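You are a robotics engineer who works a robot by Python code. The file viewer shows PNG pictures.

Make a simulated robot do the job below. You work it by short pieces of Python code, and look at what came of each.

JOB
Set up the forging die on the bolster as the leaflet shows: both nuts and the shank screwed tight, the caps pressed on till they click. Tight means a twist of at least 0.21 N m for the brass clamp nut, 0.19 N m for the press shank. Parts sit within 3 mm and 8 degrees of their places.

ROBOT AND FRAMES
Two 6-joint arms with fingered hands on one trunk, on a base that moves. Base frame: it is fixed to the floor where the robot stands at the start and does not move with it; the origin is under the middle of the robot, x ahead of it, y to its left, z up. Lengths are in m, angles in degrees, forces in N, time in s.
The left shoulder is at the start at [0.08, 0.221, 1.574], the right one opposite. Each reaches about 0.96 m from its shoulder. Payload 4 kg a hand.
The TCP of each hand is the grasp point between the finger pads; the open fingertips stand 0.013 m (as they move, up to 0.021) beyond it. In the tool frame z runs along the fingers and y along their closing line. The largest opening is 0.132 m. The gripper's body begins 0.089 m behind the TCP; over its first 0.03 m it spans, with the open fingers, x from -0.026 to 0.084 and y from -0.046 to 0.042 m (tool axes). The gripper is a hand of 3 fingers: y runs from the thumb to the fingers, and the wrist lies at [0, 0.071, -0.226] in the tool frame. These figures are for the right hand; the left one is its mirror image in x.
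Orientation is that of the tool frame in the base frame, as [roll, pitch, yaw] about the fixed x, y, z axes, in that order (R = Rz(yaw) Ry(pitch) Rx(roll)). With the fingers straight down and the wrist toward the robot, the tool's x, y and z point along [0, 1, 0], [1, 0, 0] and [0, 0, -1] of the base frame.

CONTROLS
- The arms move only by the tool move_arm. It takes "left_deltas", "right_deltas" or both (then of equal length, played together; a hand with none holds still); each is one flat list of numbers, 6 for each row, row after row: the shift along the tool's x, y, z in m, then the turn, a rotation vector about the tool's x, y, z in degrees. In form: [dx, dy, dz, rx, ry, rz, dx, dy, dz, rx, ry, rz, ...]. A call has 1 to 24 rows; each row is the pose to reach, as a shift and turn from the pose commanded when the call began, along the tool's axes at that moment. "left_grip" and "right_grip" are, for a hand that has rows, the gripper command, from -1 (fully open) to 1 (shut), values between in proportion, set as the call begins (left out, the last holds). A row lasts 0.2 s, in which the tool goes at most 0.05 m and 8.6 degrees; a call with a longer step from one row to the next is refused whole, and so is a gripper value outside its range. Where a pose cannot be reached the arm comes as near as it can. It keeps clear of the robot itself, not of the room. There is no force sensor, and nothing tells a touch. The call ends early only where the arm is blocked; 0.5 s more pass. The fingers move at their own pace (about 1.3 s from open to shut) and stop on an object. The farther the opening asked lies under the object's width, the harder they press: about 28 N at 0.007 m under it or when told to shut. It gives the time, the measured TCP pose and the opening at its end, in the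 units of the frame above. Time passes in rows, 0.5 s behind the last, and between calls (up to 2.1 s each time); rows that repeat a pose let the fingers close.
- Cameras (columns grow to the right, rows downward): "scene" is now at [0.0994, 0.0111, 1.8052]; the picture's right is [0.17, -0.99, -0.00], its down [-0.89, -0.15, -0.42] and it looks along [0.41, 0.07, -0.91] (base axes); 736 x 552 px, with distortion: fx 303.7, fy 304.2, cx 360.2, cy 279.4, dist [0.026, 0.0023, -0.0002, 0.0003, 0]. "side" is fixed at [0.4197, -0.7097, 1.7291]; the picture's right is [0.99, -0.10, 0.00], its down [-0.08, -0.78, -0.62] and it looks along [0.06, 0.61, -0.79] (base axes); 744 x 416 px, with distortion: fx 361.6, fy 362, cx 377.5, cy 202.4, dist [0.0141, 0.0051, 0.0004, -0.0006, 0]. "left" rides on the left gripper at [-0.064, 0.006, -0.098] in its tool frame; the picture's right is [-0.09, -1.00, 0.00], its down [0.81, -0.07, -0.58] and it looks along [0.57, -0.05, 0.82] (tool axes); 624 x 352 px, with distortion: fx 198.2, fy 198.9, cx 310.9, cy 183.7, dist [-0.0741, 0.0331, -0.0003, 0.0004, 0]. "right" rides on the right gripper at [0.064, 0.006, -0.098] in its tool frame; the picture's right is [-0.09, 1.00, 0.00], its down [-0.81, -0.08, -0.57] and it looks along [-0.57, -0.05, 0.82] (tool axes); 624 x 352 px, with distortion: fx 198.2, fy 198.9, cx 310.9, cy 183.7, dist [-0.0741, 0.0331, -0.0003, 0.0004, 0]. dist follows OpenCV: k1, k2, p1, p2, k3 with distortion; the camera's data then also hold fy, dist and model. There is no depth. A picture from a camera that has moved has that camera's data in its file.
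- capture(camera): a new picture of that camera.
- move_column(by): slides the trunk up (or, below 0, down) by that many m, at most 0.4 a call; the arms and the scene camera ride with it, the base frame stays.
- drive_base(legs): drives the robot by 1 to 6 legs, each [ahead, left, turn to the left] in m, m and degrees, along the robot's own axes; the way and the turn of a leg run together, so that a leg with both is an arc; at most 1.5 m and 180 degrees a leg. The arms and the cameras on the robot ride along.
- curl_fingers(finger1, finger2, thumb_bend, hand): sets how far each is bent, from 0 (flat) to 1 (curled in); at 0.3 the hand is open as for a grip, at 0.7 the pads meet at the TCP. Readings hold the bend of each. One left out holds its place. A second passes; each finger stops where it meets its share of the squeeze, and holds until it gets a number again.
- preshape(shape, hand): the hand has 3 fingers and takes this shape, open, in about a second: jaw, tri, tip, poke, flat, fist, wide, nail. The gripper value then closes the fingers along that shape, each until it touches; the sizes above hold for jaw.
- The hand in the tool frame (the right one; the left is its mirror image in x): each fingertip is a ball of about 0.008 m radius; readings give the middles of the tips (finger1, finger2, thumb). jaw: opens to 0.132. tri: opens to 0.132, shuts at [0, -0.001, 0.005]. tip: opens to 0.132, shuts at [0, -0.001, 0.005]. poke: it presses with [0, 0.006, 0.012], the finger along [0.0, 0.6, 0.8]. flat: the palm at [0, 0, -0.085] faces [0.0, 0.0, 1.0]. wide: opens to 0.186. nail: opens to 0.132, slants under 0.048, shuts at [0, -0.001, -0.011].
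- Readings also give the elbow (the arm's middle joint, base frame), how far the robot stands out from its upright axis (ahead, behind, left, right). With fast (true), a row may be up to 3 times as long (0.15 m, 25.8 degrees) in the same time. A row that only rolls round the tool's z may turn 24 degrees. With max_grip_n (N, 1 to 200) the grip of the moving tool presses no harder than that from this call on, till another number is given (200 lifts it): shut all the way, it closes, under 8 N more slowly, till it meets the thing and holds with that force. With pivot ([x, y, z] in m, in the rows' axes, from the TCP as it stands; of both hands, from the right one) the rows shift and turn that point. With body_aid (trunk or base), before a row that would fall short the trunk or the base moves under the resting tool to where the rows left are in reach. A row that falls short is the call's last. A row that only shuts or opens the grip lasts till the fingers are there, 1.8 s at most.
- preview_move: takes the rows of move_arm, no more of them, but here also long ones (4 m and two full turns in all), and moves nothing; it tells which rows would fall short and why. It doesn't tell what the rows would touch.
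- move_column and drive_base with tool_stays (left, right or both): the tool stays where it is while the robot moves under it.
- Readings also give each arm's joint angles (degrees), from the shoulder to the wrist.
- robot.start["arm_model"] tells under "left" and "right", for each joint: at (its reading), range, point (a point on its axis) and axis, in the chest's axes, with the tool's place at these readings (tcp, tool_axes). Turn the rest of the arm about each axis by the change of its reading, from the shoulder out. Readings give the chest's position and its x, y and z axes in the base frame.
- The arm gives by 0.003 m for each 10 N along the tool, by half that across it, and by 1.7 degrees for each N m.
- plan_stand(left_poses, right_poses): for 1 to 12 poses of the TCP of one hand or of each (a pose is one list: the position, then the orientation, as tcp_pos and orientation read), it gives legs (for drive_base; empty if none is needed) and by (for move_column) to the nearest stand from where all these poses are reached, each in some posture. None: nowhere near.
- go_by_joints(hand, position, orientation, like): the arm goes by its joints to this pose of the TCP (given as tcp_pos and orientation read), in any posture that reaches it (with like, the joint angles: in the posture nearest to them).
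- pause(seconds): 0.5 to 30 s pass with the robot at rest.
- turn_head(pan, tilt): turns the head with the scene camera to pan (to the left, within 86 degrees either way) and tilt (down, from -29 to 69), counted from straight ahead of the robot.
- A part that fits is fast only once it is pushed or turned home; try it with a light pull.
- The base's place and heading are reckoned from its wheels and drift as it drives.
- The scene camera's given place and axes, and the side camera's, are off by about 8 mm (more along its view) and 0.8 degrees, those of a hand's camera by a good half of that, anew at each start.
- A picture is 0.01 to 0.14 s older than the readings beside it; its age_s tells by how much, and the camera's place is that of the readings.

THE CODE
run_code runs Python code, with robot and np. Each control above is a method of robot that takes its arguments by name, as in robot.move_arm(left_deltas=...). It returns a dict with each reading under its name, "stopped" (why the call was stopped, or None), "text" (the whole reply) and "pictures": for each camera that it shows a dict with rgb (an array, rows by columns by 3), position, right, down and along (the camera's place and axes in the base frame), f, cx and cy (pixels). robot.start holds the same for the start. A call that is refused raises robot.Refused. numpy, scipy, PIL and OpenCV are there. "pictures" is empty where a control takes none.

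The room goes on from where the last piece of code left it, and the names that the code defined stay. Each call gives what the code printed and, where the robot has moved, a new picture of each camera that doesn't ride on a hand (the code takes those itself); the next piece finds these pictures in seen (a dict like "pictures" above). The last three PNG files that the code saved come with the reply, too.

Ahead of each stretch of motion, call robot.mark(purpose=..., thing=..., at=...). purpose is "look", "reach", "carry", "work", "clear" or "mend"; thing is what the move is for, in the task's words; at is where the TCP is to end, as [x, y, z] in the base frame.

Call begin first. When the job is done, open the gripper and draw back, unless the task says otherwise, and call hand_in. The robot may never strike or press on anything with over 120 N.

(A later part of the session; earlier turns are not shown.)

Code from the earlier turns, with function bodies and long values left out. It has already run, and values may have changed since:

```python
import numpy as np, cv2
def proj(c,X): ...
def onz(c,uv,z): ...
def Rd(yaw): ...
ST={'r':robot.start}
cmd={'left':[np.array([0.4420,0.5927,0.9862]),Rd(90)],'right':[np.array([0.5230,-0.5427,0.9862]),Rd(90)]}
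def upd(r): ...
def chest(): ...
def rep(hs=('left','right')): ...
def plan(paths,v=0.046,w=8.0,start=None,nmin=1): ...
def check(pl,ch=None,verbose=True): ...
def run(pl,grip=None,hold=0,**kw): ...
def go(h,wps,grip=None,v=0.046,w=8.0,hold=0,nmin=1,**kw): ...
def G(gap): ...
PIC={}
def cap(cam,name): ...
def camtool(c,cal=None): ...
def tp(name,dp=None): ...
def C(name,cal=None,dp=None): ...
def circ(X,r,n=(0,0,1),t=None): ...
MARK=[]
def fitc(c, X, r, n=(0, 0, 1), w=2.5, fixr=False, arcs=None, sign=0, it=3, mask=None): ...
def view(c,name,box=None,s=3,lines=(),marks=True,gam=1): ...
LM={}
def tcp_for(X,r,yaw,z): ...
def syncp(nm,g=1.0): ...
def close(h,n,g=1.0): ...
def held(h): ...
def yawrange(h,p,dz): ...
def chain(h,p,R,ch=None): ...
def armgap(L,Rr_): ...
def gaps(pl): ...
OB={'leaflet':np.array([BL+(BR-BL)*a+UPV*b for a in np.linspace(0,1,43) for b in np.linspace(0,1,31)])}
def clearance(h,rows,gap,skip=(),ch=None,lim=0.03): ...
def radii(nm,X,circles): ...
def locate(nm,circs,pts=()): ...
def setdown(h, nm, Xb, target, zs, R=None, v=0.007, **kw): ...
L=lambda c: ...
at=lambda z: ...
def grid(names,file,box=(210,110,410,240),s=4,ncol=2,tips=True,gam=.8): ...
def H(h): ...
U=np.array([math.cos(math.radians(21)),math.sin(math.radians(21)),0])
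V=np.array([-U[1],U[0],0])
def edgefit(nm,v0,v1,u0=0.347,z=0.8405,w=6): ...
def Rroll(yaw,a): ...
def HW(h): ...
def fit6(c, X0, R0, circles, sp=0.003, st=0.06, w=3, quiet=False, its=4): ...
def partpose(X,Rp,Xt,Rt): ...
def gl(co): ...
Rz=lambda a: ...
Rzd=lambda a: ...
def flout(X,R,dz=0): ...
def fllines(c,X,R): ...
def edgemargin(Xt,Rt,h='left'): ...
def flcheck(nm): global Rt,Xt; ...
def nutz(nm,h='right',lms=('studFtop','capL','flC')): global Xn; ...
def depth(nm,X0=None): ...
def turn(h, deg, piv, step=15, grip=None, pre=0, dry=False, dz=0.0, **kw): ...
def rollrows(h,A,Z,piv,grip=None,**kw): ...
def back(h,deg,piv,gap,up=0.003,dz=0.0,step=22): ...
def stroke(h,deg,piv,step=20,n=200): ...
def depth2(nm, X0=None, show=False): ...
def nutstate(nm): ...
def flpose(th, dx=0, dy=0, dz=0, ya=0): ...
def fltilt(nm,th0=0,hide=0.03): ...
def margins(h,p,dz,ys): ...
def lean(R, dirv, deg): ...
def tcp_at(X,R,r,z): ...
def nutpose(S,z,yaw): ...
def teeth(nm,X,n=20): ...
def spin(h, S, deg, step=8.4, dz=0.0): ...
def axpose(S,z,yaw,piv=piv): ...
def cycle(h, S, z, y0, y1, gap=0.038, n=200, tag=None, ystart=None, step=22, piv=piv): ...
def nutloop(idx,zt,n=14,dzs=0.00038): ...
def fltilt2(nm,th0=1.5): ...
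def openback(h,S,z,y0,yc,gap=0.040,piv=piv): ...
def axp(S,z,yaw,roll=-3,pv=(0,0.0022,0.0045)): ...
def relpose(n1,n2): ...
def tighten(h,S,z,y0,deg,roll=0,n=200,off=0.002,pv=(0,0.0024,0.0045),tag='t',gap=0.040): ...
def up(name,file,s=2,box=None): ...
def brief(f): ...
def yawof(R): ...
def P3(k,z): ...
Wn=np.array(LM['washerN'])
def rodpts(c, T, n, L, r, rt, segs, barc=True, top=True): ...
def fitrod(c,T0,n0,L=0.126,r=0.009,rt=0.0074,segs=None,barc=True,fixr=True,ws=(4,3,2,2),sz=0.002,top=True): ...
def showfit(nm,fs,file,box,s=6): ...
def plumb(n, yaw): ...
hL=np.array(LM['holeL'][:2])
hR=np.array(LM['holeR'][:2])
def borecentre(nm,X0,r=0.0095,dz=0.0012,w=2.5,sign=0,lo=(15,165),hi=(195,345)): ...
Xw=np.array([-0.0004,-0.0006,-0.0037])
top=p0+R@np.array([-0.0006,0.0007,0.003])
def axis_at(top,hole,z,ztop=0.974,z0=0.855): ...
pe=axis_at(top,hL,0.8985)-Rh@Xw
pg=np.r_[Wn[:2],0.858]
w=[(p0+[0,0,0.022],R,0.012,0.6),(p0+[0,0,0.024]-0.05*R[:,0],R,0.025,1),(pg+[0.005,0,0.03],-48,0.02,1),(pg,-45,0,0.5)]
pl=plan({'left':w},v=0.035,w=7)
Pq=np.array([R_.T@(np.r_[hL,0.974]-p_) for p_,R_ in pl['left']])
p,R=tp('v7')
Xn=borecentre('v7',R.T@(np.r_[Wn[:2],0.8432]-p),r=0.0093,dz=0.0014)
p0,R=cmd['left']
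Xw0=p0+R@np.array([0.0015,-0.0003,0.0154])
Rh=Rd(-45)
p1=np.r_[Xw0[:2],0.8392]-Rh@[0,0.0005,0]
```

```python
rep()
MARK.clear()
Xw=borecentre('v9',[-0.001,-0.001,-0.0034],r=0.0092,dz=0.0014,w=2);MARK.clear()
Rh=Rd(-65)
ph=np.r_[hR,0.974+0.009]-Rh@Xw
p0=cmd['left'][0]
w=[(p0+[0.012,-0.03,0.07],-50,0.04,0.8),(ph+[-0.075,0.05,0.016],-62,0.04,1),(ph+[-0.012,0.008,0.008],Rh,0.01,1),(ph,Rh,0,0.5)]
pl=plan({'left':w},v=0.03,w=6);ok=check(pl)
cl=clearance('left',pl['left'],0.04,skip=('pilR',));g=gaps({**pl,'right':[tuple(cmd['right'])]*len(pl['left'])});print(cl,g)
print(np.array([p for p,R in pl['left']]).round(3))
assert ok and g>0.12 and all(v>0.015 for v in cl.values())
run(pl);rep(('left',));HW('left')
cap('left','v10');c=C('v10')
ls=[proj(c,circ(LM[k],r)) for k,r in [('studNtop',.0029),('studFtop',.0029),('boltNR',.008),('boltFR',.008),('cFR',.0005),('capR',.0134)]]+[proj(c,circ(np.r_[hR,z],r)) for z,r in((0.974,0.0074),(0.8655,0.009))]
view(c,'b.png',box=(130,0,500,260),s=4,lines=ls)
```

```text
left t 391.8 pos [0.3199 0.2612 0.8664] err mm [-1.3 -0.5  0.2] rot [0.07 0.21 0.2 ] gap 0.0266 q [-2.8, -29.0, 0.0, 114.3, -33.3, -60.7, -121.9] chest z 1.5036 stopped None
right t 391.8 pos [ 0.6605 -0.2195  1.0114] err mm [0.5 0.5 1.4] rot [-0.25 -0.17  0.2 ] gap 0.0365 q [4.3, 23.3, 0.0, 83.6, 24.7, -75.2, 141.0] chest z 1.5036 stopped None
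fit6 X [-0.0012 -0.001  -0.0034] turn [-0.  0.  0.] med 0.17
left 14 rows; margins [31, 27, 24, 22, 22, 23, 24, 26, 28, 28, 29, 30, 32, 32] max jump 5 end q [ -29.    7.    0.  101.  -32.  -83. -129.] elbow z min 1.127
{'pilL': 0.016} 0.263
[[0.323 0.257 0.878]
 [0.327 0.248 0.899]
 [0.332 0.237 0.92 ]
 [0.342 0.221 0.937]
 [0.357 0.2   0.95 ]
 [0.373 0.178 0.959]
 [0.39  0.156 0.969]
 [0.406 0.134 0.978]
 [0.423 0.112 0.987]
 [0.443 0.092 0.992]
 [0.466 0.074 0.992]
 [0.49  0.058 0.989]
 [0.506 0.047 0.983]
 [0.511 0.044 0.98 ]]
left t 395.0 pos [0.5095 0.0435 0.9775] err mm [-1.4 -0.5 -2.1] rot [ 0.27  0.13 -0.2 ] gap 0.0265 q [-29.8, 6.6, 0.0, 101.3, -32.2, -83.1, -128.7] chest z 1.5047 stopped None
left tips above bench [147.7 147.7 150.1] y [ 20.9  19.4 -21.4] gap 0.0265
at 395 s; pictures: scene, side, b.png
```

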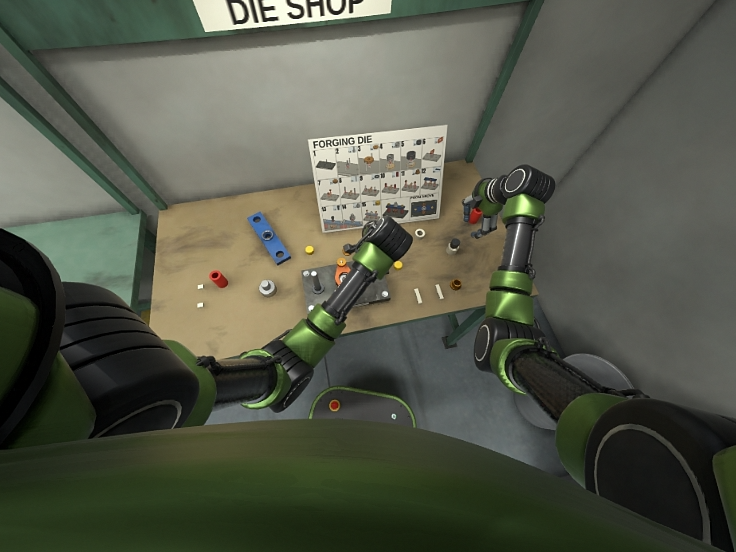

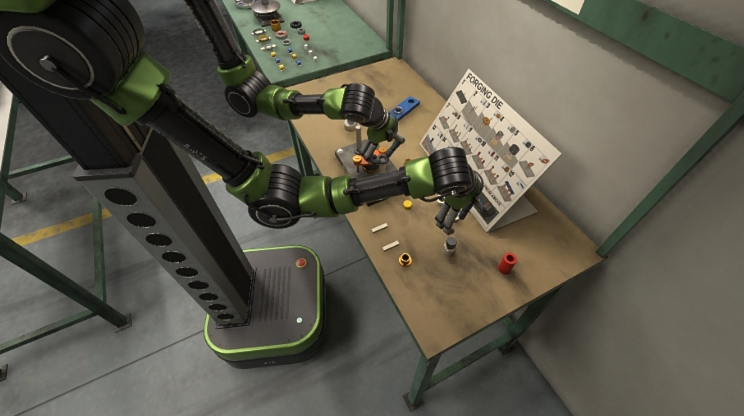

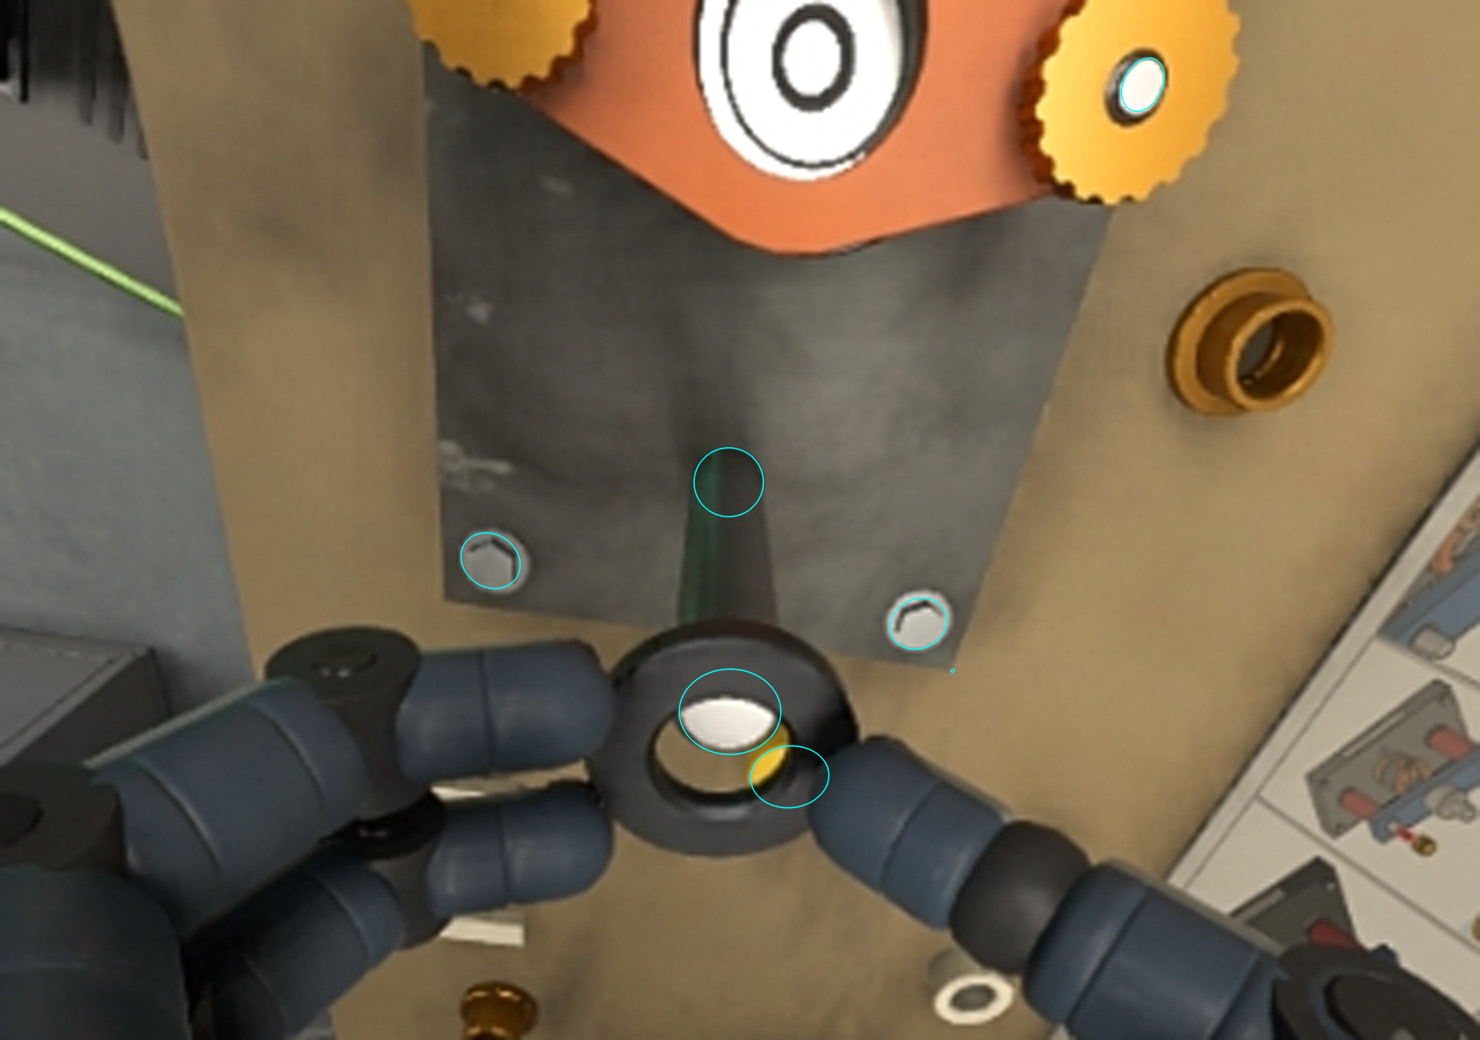

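```python
ct=camtool(PIC['v10']);p,R=tp('v10')
T0=R.T@(np.r_[hR,0.9733]-p);print('model',T0*1e3)
ft=fitc(ct,T0,0.0072,w=3,arcs=[(20,160)],fixr=True);print(ft['X']*1e3,ft['med'])
Xw=borecentre('v10',Xw,r=0.0092,dz=0.0014,w=1.5)
view(ct,'a.png',box=(270,150,350,220),s=12,gam=0.7);MARK.clear()
F=fitrod(ct,T0,R.T@[0,0,-1.],L=0.109,r=0.0089,rt=0.0072,segs=[(1,np.linspace(.04,.10,16)),(-1,np.linspace(.04,.10,16))],barc=False,top=False,sz=0.0003)
```

```text
model [-1.8207 -2.3816  5.0281]
[-2.2669 -2.0537  5.0281] 0.09097023355244316
fit6 X [-0.0012 -0.0012 -0.0034] turn [-0. -0. -0.] med 0.22
top [-0.3 -2.   5. ] bottom [ -4.1  -1.5 114. ] tilt [-2.03  0.29] r 8.9 med [None, 0.12, None]
at 395 s; pictures: a.png
```

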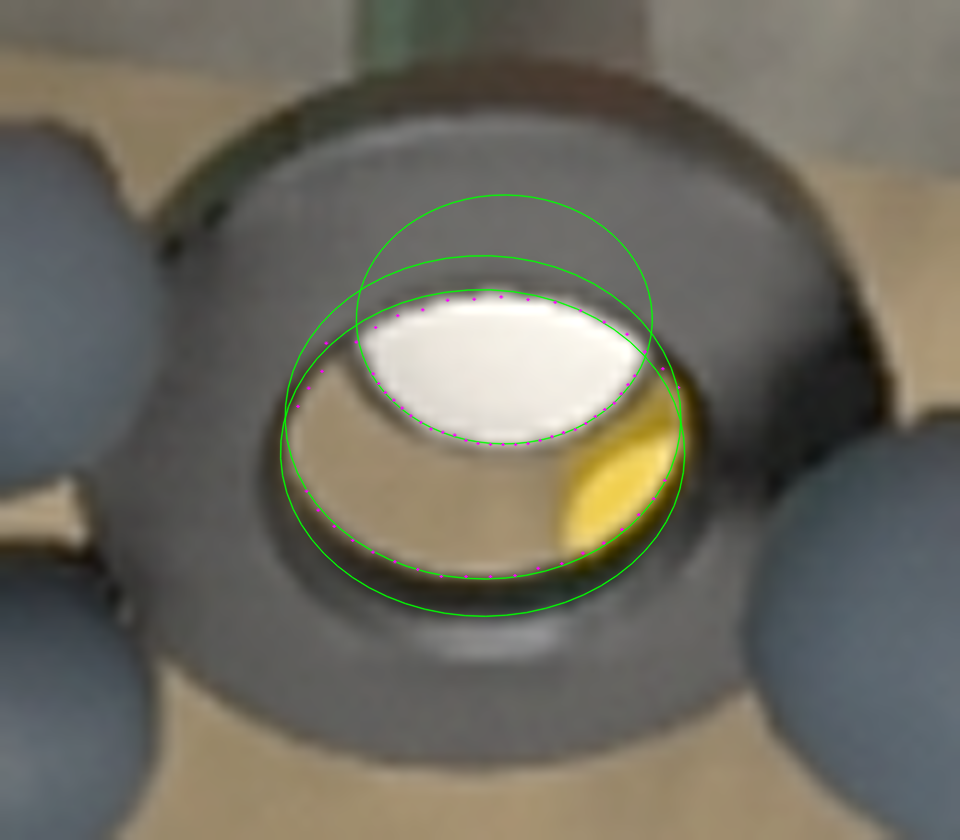

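```python
syncp('v10')
p0,R=cmd['left']
top=p0+R@np.array([-0.0021,-0.0020,0.005]);print(top)
Rh=Rd(-65)
pe=axis_at(top,hR,0.8985)-Rh@Xw
w=[(axis_at(top,hR,0.977)-Rh@Xw,Rh,0,0.2),(axis_at(top,hR,0.966)-Rh@Xw,Rh,0,0.25),(axis_at(top,hR,0.955)-Rh@Xw,Rh,0,0.5),(pe+[0,0,0.01],Rh,0,1),(pe,Rh,0,0.6)]
pl=plan({'left':w},v=0.016);assert check(pl);print(clearance('left',pl['left'],0.048,skip=('pilR',)))
run(pl);rep(('left',));HW('left')
cap('left','v11a')
assert ST['r']['left_finger_gap']>0.02
robot.mark(purpose='clear',thing='washer',at=[float(hR[0]),float(hR[1]),0.99])
run({'left':[tuple(cmd['left'])]},{'left':G(0.048)});rep(('left',))
cap('left','v11')
grid(['v11a','v11'],'a.png',box=(210,110,410,300),s=4,ncol=2)
```

```text
[0.5108 0.0457 0.9733]
left 11 rows; margins [33, 33, 34, 34, 35, 36, 38, 40, 42, 44, 44] max jump 3 end q [ -29.    6.    0.   88.  -34.  -71. -121.] elbow z min 1.136
{}
left t 397.5 pos [0.5089 0.0463 0.8951] err mm [-1.7  2.3 -0. ] rot [-0.09 -0.04  0.2 ] gap 0.0265 q [-29.4, 5.5, 0.0, 88.9, -33.5, -71.5, -121.1] chest z 1.5047 stopped None
left tips above bench [65.2 64.  67.4] y [ 20.9  20.4 -20.8] gap 0.0265
left t 398.8 pos [0.5101 0.0458 0.8958] err mm [-0.5  1.8  0.7] rot [-0.09 -0.04  0.2 ] gap 0.048 q [-29.5, 5.5, 0.0, 88.9, -33.5, -71.6, -121.0] chest z 1.5047 stopped None
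at 399 s; pictures: scene, side, a.png
```

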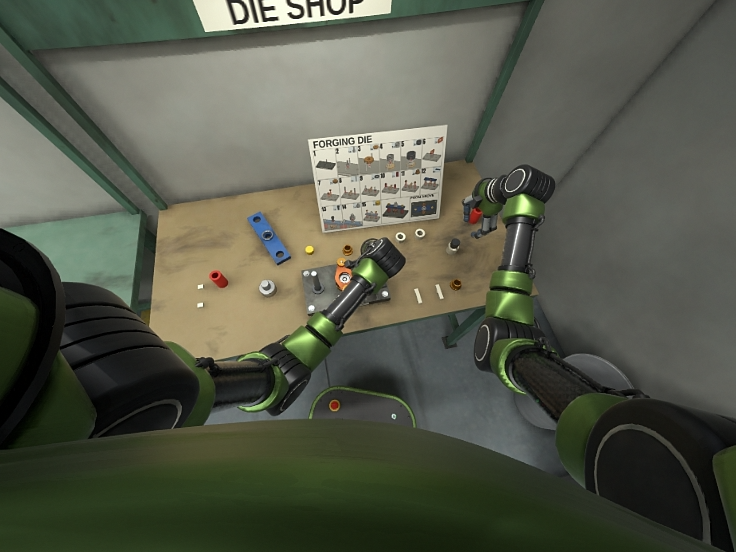

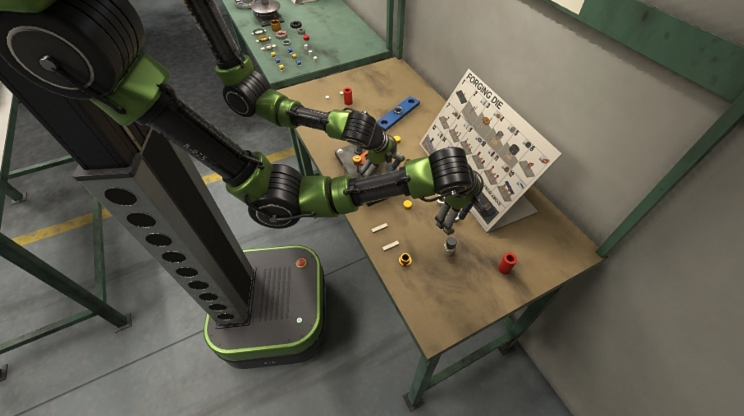

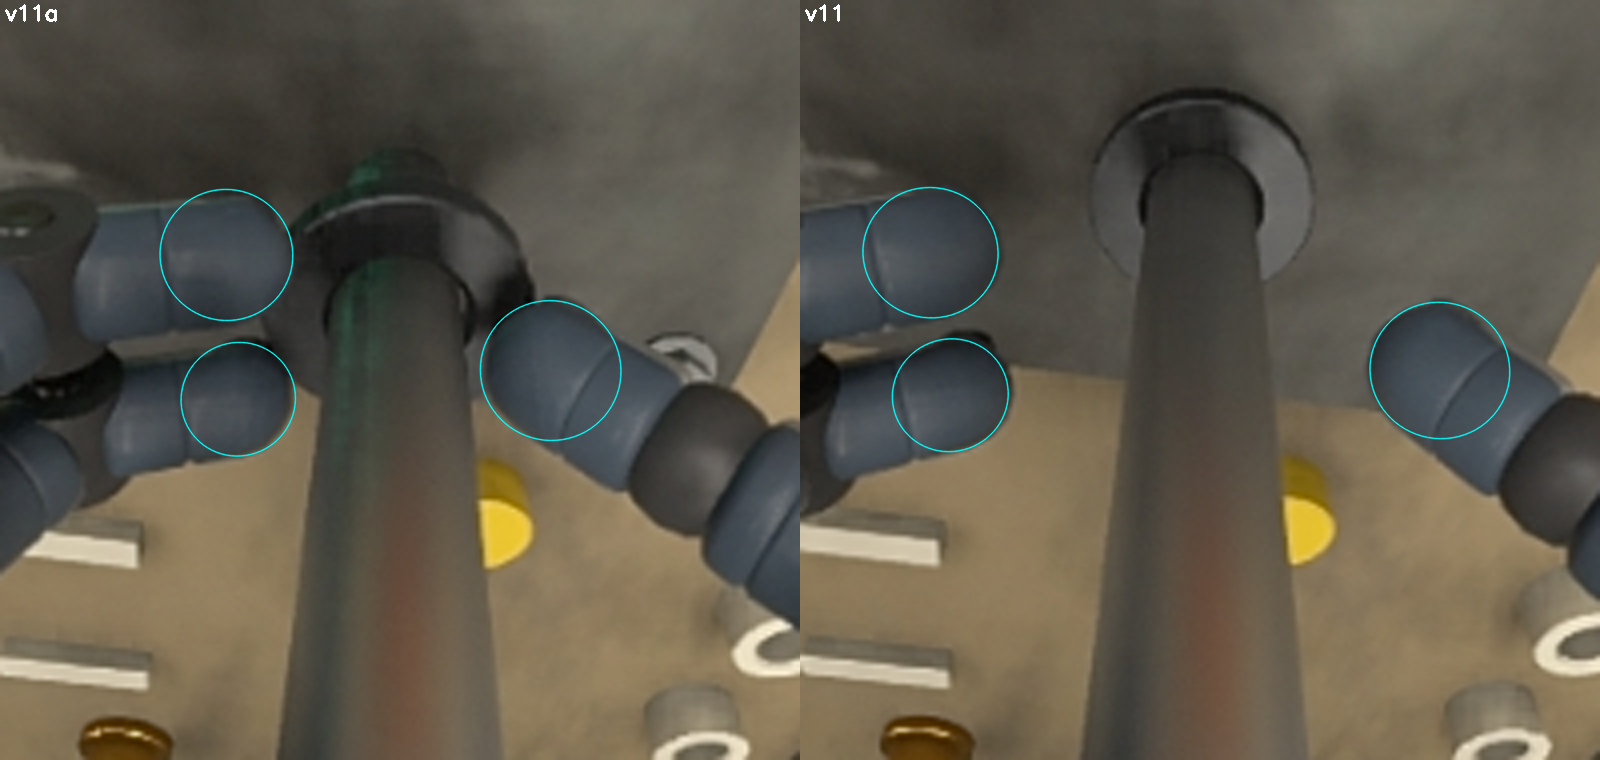

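```python
RL=np.array(LM['redLtop']);RR=np.array(LM['redRtop'])
for dz in(-0.25,-0.27,-0.29,-0.31):
    print(dz,yawrange('right',P3('redRtop',0.897),dz),margins('right',P3('redRtop',0.897),dz,[-75,-70,-60,-50,-40]),yawrange('left',P3('redLtop',0.925),dz),margins('left',P3('redLtop',0.925),dz,[-30,-20,-10,0]))
D=0.20
p0,R=cmd['left']
tl=tcp_for(RL,0.017,-20,0.926+D);tr=tcp_for(RR,0.017,-62,0.926+D)
pl=plan({'left':[(p0+[0,0,0.065],R,0.02,0.7),(p0+[0,0,0.115]-0.045*R[:,0],-62,0.04,1),(tl,-20,0,1)],'right':[(tr,-62,0,1)]},v=0.046)
print(check(pl),gaps(pl),clearance('left',pl['left'],0.048),clearance('right',pl['right'],0.05))
chD=chest()-[0,0,D]
print(clearance('right',[(tcp_for(RR,0.017,-62,z),Rd(-62)) for z in(0.926,0.897)],0.055,ch=chD,lim=0.08,skip=('redRtop',)),clearance('left',[(tcp_for(RL,0.017,-20,z),Rd(-20)) for z in(0.926,0.897)],0.132,ch=chD,lim=0.08,skip=('redLtop',)))
print(RR@U,RR@V)
```

```text
-0.25 [[-135, -105], [-85, -55]] [(58, 40), (57, 39), (55, 34), (53, 25), None] [[-120, -65], [-35, 20]] [(23, 120), (21, 119), (17, 117), (14, 116)]
-0.27 [[-140, -105], [-85, -50]] [(55, 44), (54, 42), (51, 38), (49, 31), (49, 16)] [[-115, -65], [-35, 15]] [(20, 121), (18, 120), (15, 119), (11, 117)]
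-0.29 [[-145, -105], [-85, -45]] [(52, 46), (51, 45), (48, 41), (46, 35), (44, 26)] [[-110, -65], [-35, 10]] [(17, 123), (15, 122), (12, 120), (8, 118)]
-0.31 [[-150, -105], [-85, -40]] [(49, 49), (48, 47), (46, 44), (43, 39), (41, 31)] [[-105, -65], [-35, 5]] [(14, 124), (12, 123), (9, 121), (6, 119)]
left 15 rows; margins [42, 38, 33, 28, 26, 25, 24, 23, 22, 21, 20, 19, 19, 17, 17] max jump 7 end q [  35.   13.    0.  120.  -22.  -97. -155.] elbow z min 1.129
right 15 rows; margins [31, 31, 30, 30, 30, 30, 30, 30, 30, 30, 30, 28, 24, 19, 17] max jump 5 end q [  7.  57.   0.  42.  24. -67. 141.] elbow z min 1.18
True 0.269 {'pilR': 0.013} {}
{} {'shanktop': 0.051}
0.6611102025278275 -0.5502171325120894
at 399 s; pictures: none, as the robot has not moved
```

```python
robot.mark(purpose='reach',thing='red spring',at=list(map(float,tl-[0,0,D+0.029])))
run(pl,{'right':G(0.056)});rep()
upd(robot.preshape(shape='jaw',hand='left'))
r=upd(robot.move_column(by=-D))
for h in cmd: cmd[h][0]=cmd[h][0]-[0,0,D]
rep();print(r['trunk travel left (down, up)'],r['stopped'])
cap('right','w0r');cap('left','w0l')
up('w0r','a.png',2);up('w0l','b.png',2)
```

```text
left t 402.4 pos [0.4256 0.5191 1.1238] err mm [-1.6  2.  -2.2] rot [-0.22 -0.03 -0.1 ] gap 0.0483 q [36.2, 12.3, 0.0, 120.8, -20.9, -97.6, -155.7] chest z 1.5034 stopped None
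right t 402.4 pos [ 0.816  -0.2747  1.1278] err mm [0.2 1.3 1.8] rot [-0.35 -0.41  0.  ] gap 0.0559 q [7.4, 55.4, 0.0, 46.5, 23.4, -68.6, 142.3] chest z 1.5034 stopped None
left t 406.4 pos [0.4267 0.519  0.9244] err mm [-0.5  1.9 -1.6] rot [-0.09  0.03 -0.1 ] gap 0.1323 q [36.1, 12.4, 0.0, 120.7, -21.1, -97.5, -155.6] chest z 1.3046 stopped None
right t 406.4 pos [ 0.8158 -0.2743  0.929 ] err mm [0.  1.7 3. ] rot [-0.35 -0.41  0.  ] gap 0.0559 q [7.4, 55.5, 0.0, 46.4, 23.4, -68.6, 142.3] chest z 1.3046 stopped None
[-0.556, 0.284] None
at 406 s; pictures: scene, side, a.png, b.png
```

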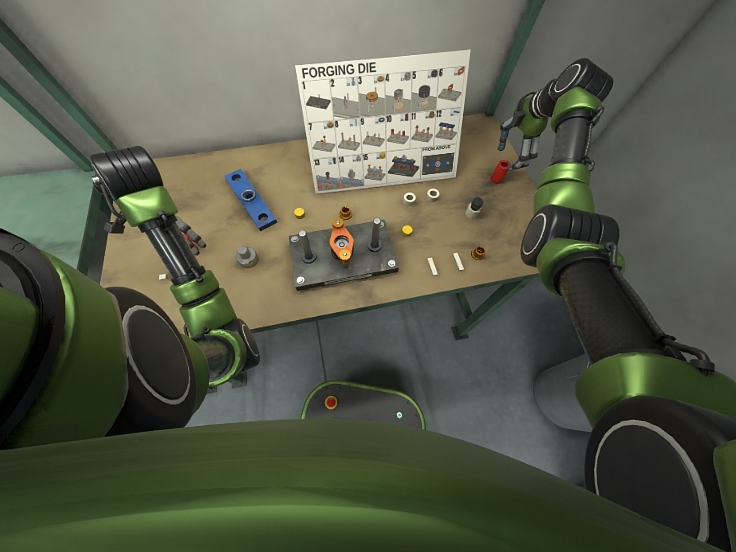

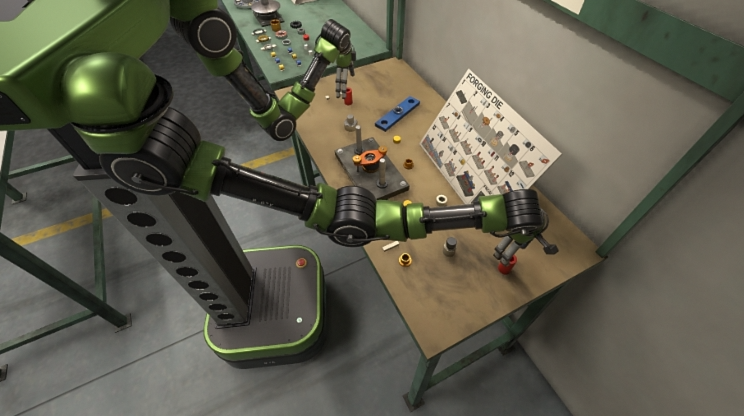

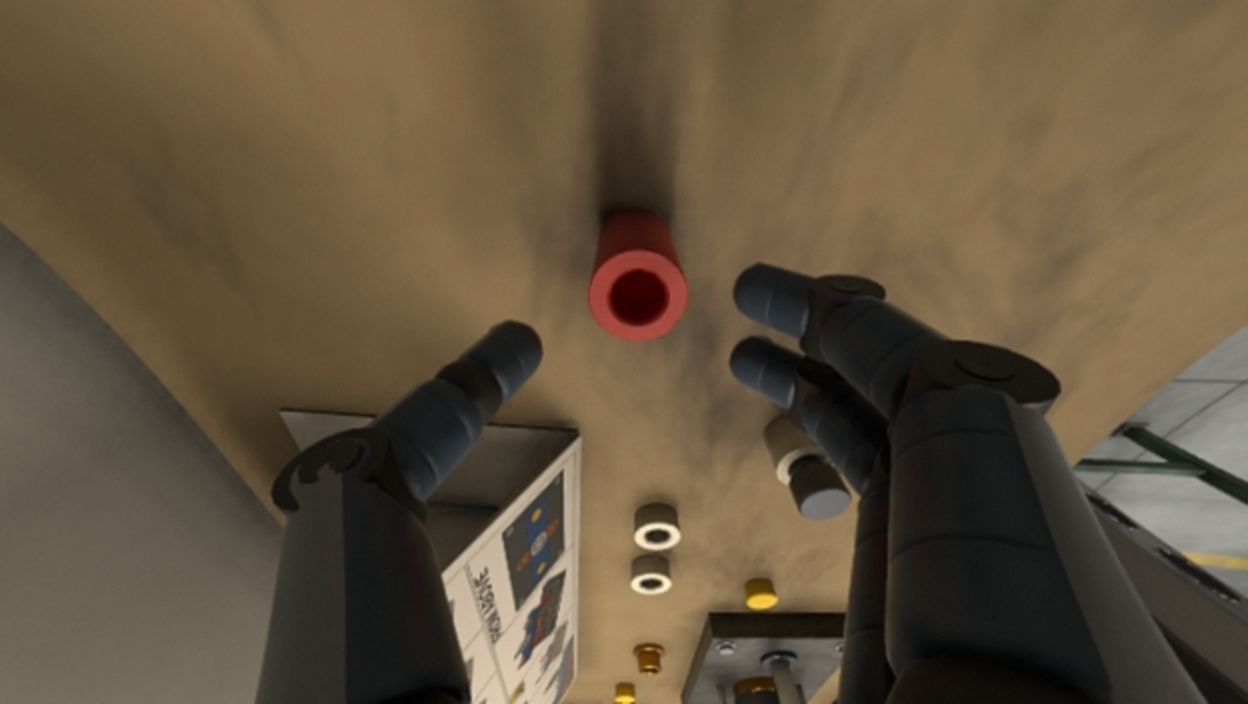

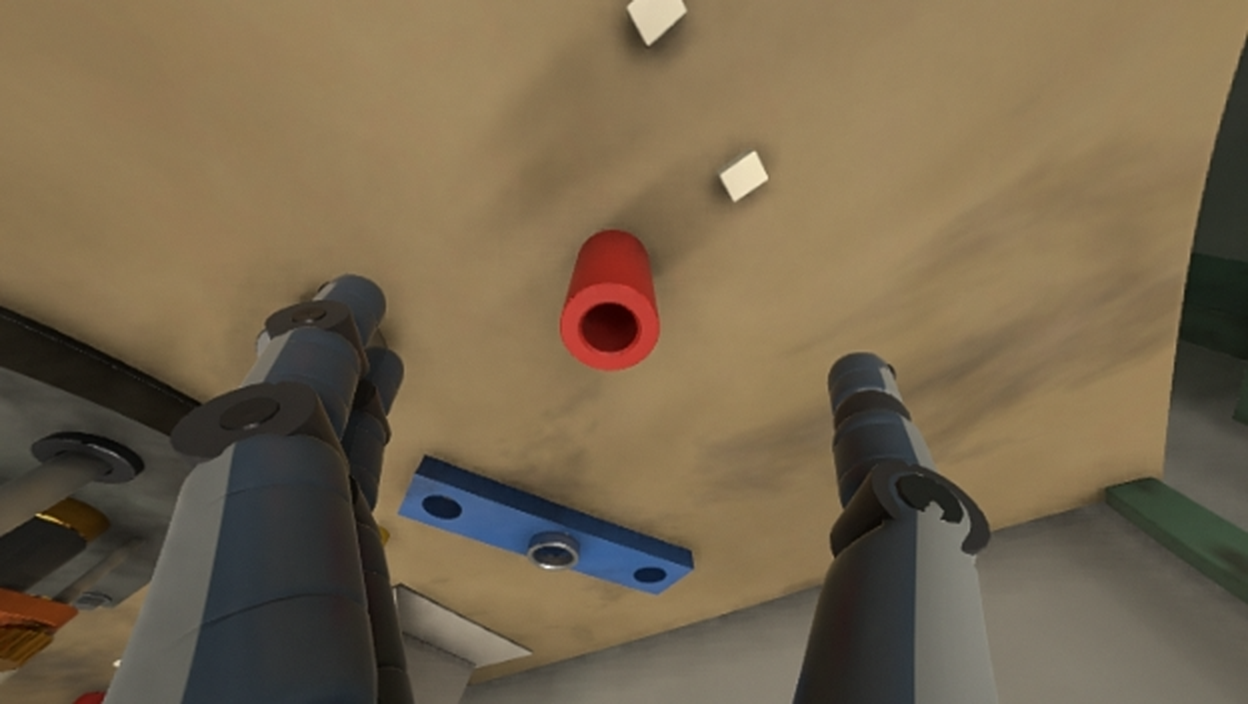

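```python
MARK.clear()
SPm={}
ims=[]
for nm,X in(('w0l',RL),('w0r',RR)):
    c=C(nm);p,R=tp(nm)
    X=onz(c,{'w0l':(304.7,163.5),'w0r':(319,147.5)}[nm],0.9013)
    fo=fitc(c,X,0.0168,w=3);fi=fitc(c,fo['X'],0.0098,w=2)
    fb=fitc(c,np.r_[fo['X'][:2],0.8415],fo['r'],w=3,fixr=True,arcs=[(215,325)])
    print(nm,fo['X'].round(4),round(fo['r'],4),round(fo['med'],2),fi['X'].round(4),round(fi['r'],4),'foot',fb['X'].round(4),'in hand',(R.T@(fo['X']-p)*1e3).round(1),(R.T@(fb['X']-p)*1e3).round(1))
    SPm[nm]=(fo['X']+fi['X'])/2
    view(c,nm+'.png',box=(270,95,360,195),s=8,gam=0.8);MARK.clear()
```

```text
w0l [0.4263 0.5156 0.9013] 0.0167 0.12 [0.4257 0.5157 0.9013] 0.0095 foot [0.4268 0.5153 0.8415] in hand [ 1.1  2.4 24.1] [ 1.5  2.5 83.9]
w0r [ 0.8151 -0.2763  0.9013] 0.0166 0.15 [ 0.8147 -0.2763  0.9013] 0.0104 foot [ 0.8151 -0.2767  0.8415] in hand [ 1.8  1.5 28.1] [ 1.6  1.9 87.9]
at 406 s; pictures: w0l.png, w0r.png
```

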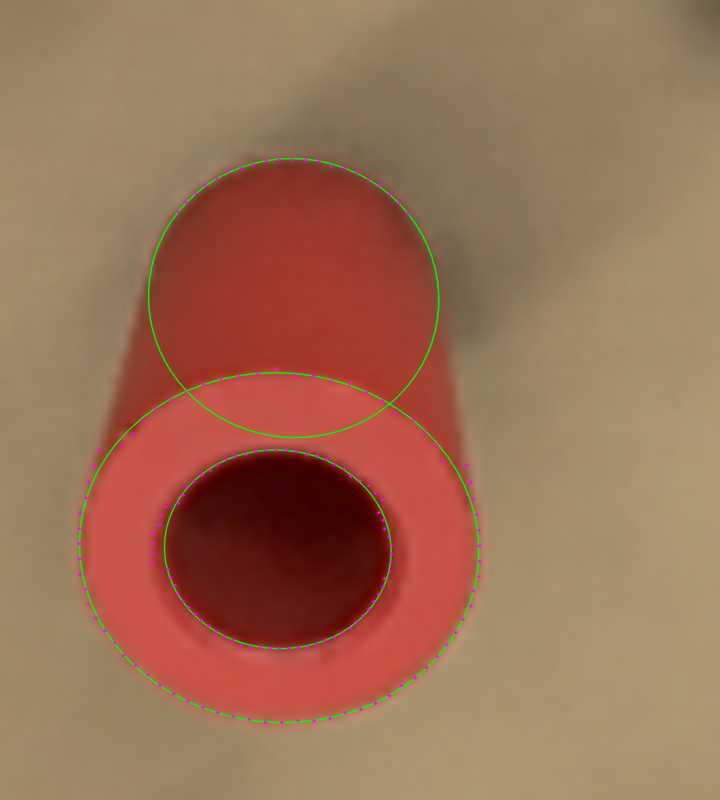

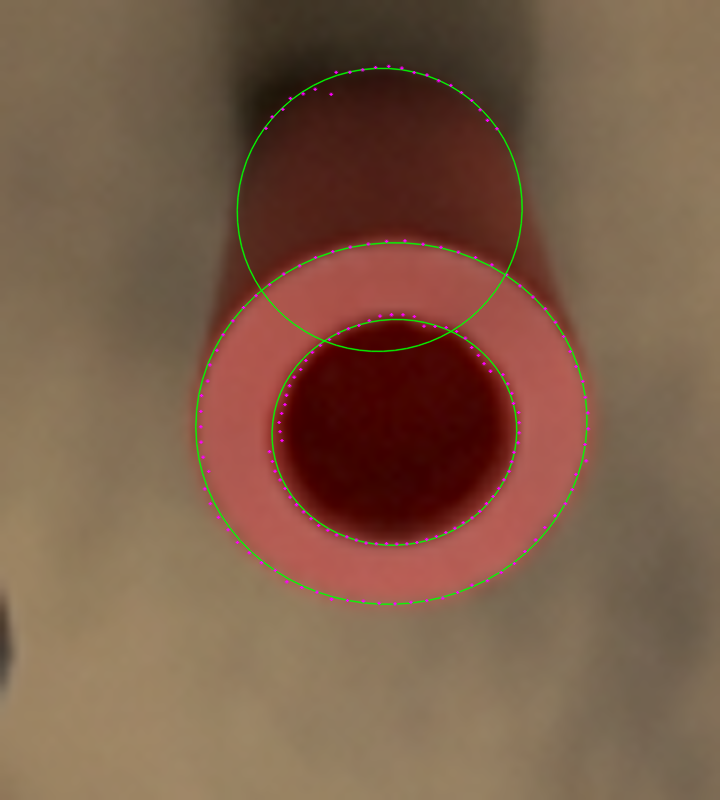

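```python
syncp('w0l');syncp('w0r')
gl_=tcp_for(SPm['w0l'],0.017,-20,0.895);gr_=tcp_for(SPm['w0r'],0.017,-62,0.895)
pl=plan({'left':[(gl_+[0,0,0.018],-20,0.004,1),(gl_,-20,0,1)],'right':[(gr_+[0,0,0.018],-62,0.004,1),(gr_,-62,0,1)]},v=0.012)
assert check(pl)
run(pl,{'left':G(0.050),'right':G(0.050)});rep()
run({h:[tuple(cmd[h])] for h in cmd},{'left':1.0,'right':1.0},max_grip_n=9);rep()
print(ST['r']['left_fingertips'],ST['r']['right_fingertips'])
cap('right','w1r');cap('left','w1l')
grid(['w1l','w1r'],'a.png',box=(230,90,400,240),s=5,ncol=2)
```

```text
left 4 rows; margins [17, 18, 19, 19] max jump 2 end q [  35.   10.    0.  118.  -22.  -92. -153.] elbow z min 0.942
right 4 rows; margins [17, 14, 12, 11] max jump 3 end q [  7.  57.   0.  36.  25. -62. 139.] elbow z min 1.132
left t 407.9 pos [0.4267 0.5172 0.8944] err mm [ 0.2  0.1 -0.6] rot [-0.09  0.03 -0.1 ] gap 0.0585 q [35.8, 9.6, 0.0, 118.4, -21.1, -92.8, -153.6] chest z 1.3046 stopped None
right t 407.9 pos [ 0.8165 -0.2756  0.8946] err mm [ 0.2 -0.  -0.4] rot [0.04 0.14 0.1 ] gap 0.0503 q [7.6, 56.5, 0.0, 38.7, 24.9, -63.2, 139.5] chest z 1.3046 stopped None
left t 410.0 pos [0.4266 0.5172 0.8944] err mm [ 0.1  0.1 -0.6] rot [-0.09  0.03 -0.1 ] gap 0.0273 q [35.8, 9.6, 0.0, 118.4, -21.1, -92.9, -153.6] chest z 1.3046 stopped None
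right t 410.0 pos [ 0.8163 -0.2757  0.8944] err mm [ 0.  -0.1 -0.6] rot [0.04 0.14 0.1 ] gap 0.0267 q [7.6, 56.3, 0.0, 38.9, 24.9, -63.2, 139.5] chest z 1.3046 stopped None
[[-0.0117, 0.0215, 0.0056], [0.0121, 0.0209, 0.005], [-0.0007, -0.0209, 0.004]] [[0.0122, 0.0211, 0.0044], [-0.0112, 0.0215, 0.0049], [0.0002, -0.0213, 0.0036]]
at 410 s; pictures: scene, side, a.png
```

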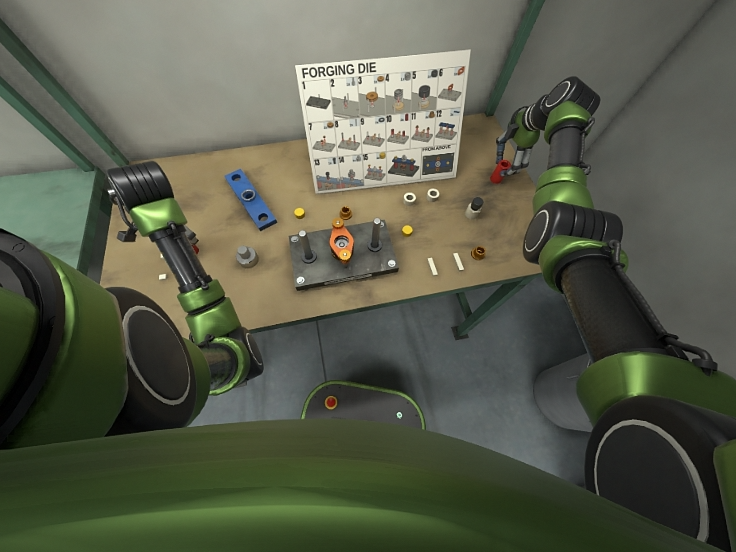

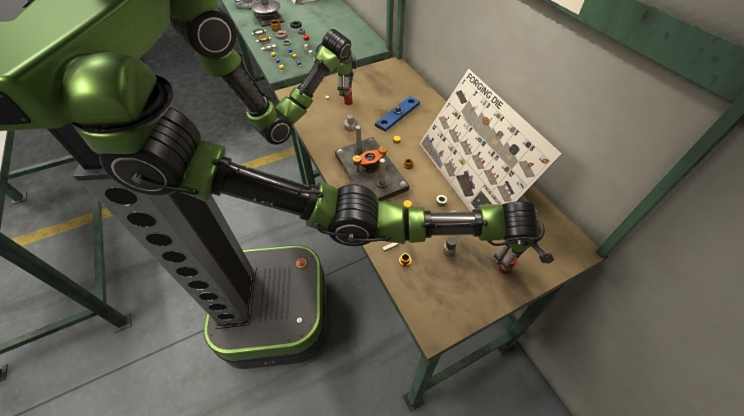

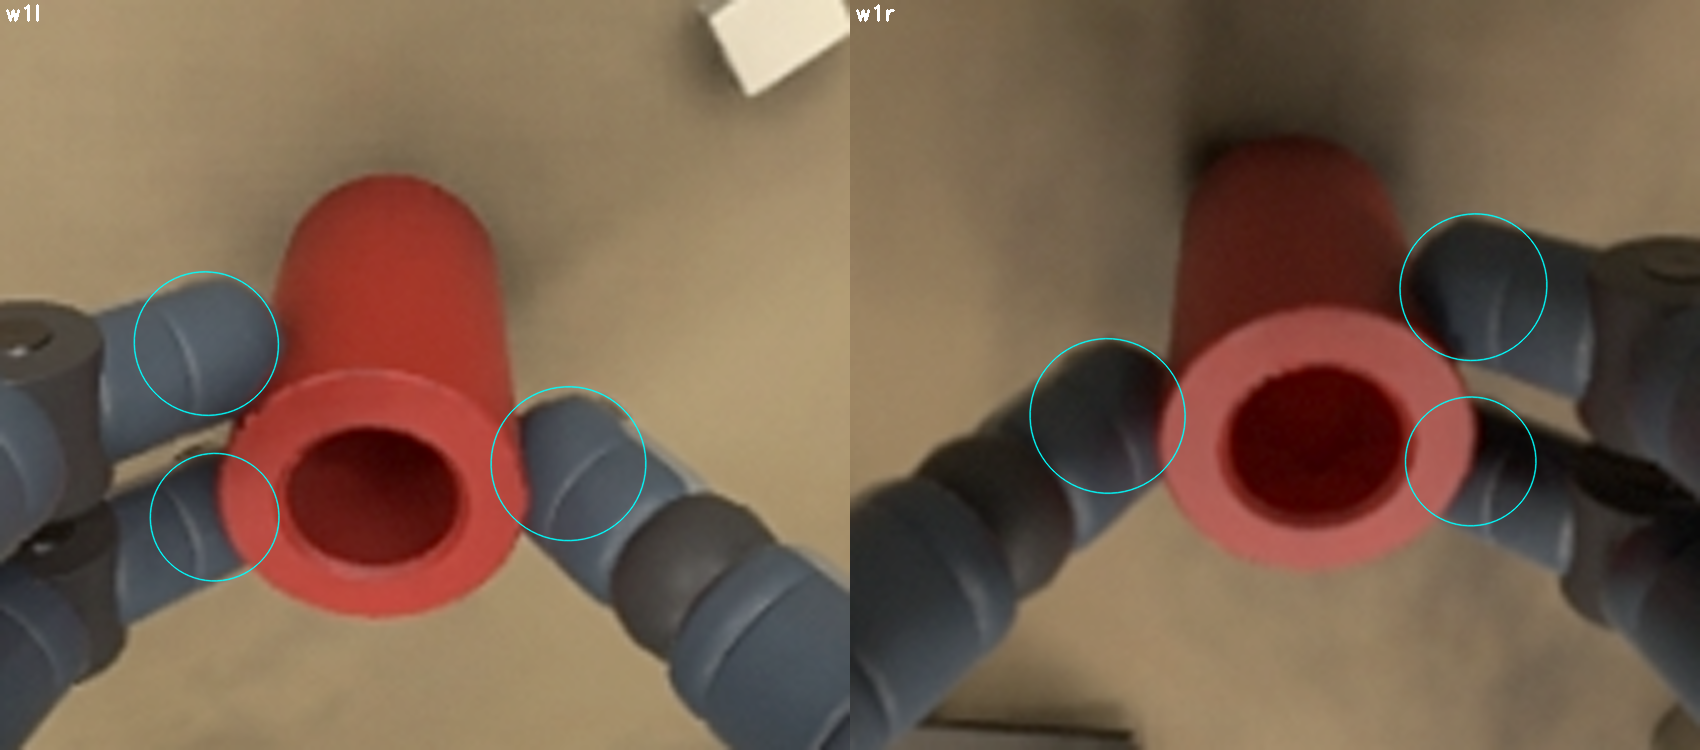

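```python
robot.mark(purpose='carry',thing='red spring',at=[float(hL[0]),float(hL[1]),0.924])
D=0.145
r=upd(robot.move_column(by=D))
for h in cmd: cmd[h][0]=cmd[h][0]+[0,0,D]
rep();print(r['trunk travel left (down, up)'],r['stopped'])
cap('right','w2r');cap('left','w2l')
def springfit(nm,X0=(0,0.001,-0.0065),R0=np.eye(3),show=None):
    ct=camtool(PIC[nm]);MARK.clear()
    X,R=fit6(ct,np.array(X0),R0,[(np.zeros(3),0.0166,[(40,140),(230,310)]),(np.array([0,0,0.001]),0.0096,None),(np.array([0,0,0.0598]),0.0166,[(215,325)])],sp=[.003,.003,.001],st=0.06,w=4,its=6)
    B=X+R@[0,0,0.060];print(nm,'top',(X*1e3).round(1),'foot',(B*1e3).round(1),'tilt',np.degrees(R[:2,2]).round(1))
    if show: view(ct,show,box=(260,100,370,225),s=7,gam=0.7)
    MARK.clear()
    return dict(T=X,B=B,n=R[:,2],R=R)
SL=springfit('w2l',show='a.png');SR=springfit('w2r',show='b.png')
```

```text
left t 412.4 pos [0.4268 0.5188 1.0387] err mm [ 0.3  1.7 -1.3] rot [-0.09  0.03 -0.1 ] gap 0.0267 q [35.8, 9.5, 0.0, 118.4, -21.1, -92.8, -153.6] chest z 1.4487 stopped None
right t 412.4 pos [ 0.8164 -0.276   1.0368] err mm [ 0.1 -0.4 -3.2] rot [0.13 0.18 0.1 ] gap 0.0266 q [7.6, 56.3, 0.0, 38.9, 24.9, -63.2, 139.5] chest z 1.4487 stopped None
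[-0.701, 0.139] None
fit6 X [-0.0002  0.0019 -0.0063] turn [ 1.  -0.4 -0. ] med 0.14
w2l top [-0.2  1.9 -6.3] foot [-0.6  0.9 53.7] tilt [-0.4 -1. ]
fit6 X [ 0.0002  0.0027 -0.0069] turn [ 1.5 -0.4  0. ] med 0.16
w2r top [ 0.2  2.7 -6.9] foot [-0.2  1.1 53. ] tilt [-0.4 -1.5]
at 412 s; pictures: scene, side, a.png, b.png
```

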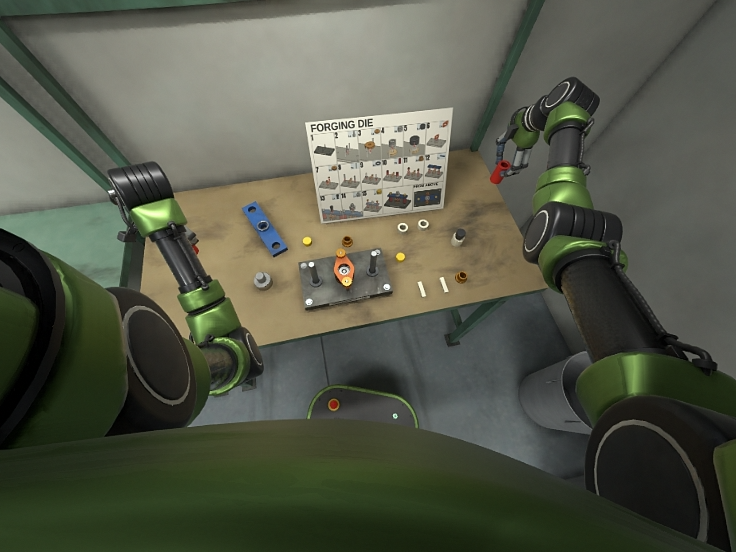

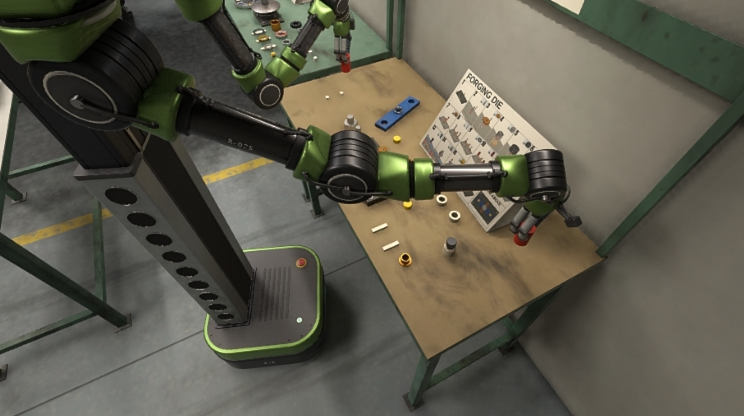

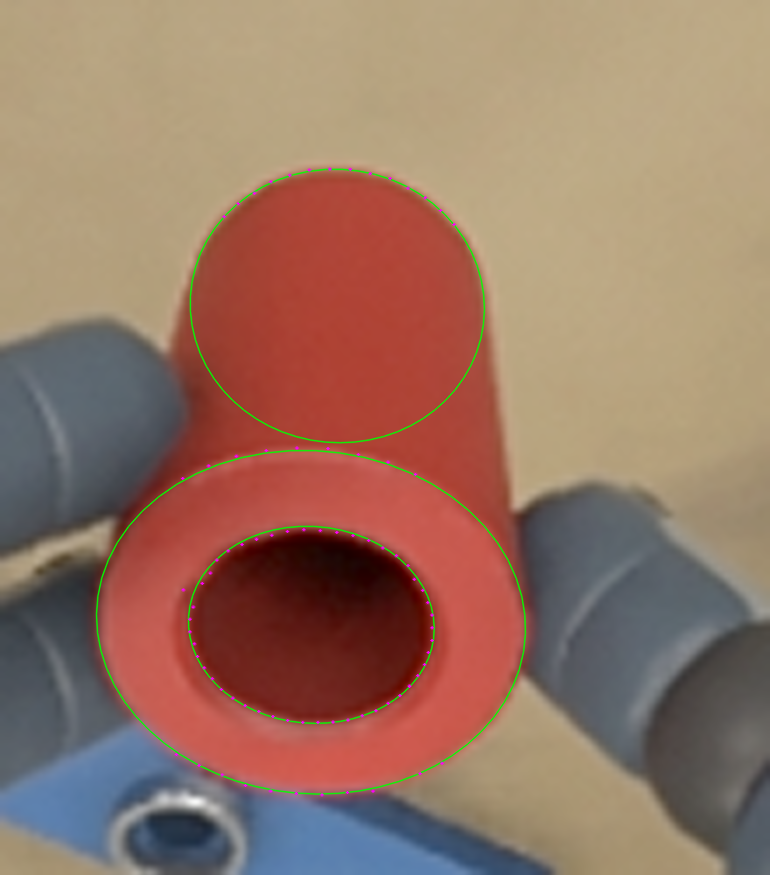

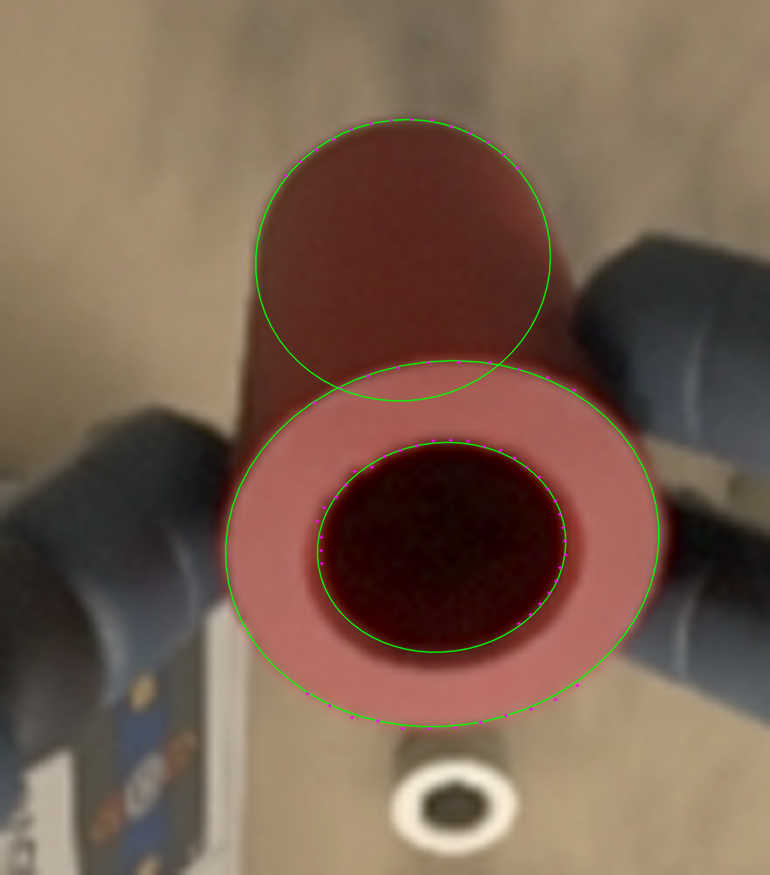

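```python
OB.pop('redLtop',None);OB.pop('redRtop',None)
topL=np.array([0.4496,0.2040,0.9735]);topR=np.array([0.5110,0.0457,0.9735])
RhL=plumb(SL['n'],-62);RhR=plumb(SR['n'],-38)
phL=topL+[0,0,0.008]-RhL@SL['B'];phR=topR+[0,0,0.008]-RhR@SR['B']
pl=plan({'left':[(phL+[0,0.02,0.010],RhL,0.015,1),(phL,RhL,0,0.5)],'right':[(phR+[0.015,-0.015,0.010],RhR,0.015,1),(phR,RhR,0,0.5)]},v=0.034,w=6)
ok=check(pl);g=gaps(pl);print(ok,g,clearance('left',pl['left'],0.03),clearance('right',pl['right'],0.03))
brief(armgap);brief(chain)
```

```text
left 15 rows; margins [18, 17, 17, 16, 16, 16, 16, 16, 15, 15, 14, 14, 15, 15, 16] max jump 4 end q [  -9.   -2.    0.  131.  -22.  -96. -152.] elbow z min 1.073
right 15 rows; margins [21, 29, 27, 26, 24, 23, 22, 20, 19, 18, 16, 15, 13, 12, 11] max jump 11 end q [-29.  16.   0. 108.  14. -88. 161.] elbow z min 1.101
True 0.167 {} {}
armgap (L, Rr_) 
 a b 
 chain + NULL 'left' build_list L list_extend INTRINSIC_LIST_TO_TUPLE call_function_ex =a chain + NULL 'right' build_list Rr_ list_extend INTRINSIC_LIST_TO_TUPLE call_function_ex =b min + NULL a b build_tuple <code object <genexpr> at 0x7f7673f89630, file "code31", line 8> make_function closure range + NULL 4 call get_iter call call return_value
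chain (h, p, R, ch=None) 
 ch to L1 chest + NULL call to L2 ch =ch aik + NULL h, p R, ch call 0 binary_subscr 0 binary_subscr =q armpts + NULL h, q ch call =pts 
 pts 1 binary_subscr pts 3 binary_subscr pts 5 binary_subscr p, R build_list (0, 0, -0.14) list_extend @ + p, R build_list (0, 0, -0.03) list_extend @ + build_list return_value
at 412 s; pictures: none, as the robot has not moved
```

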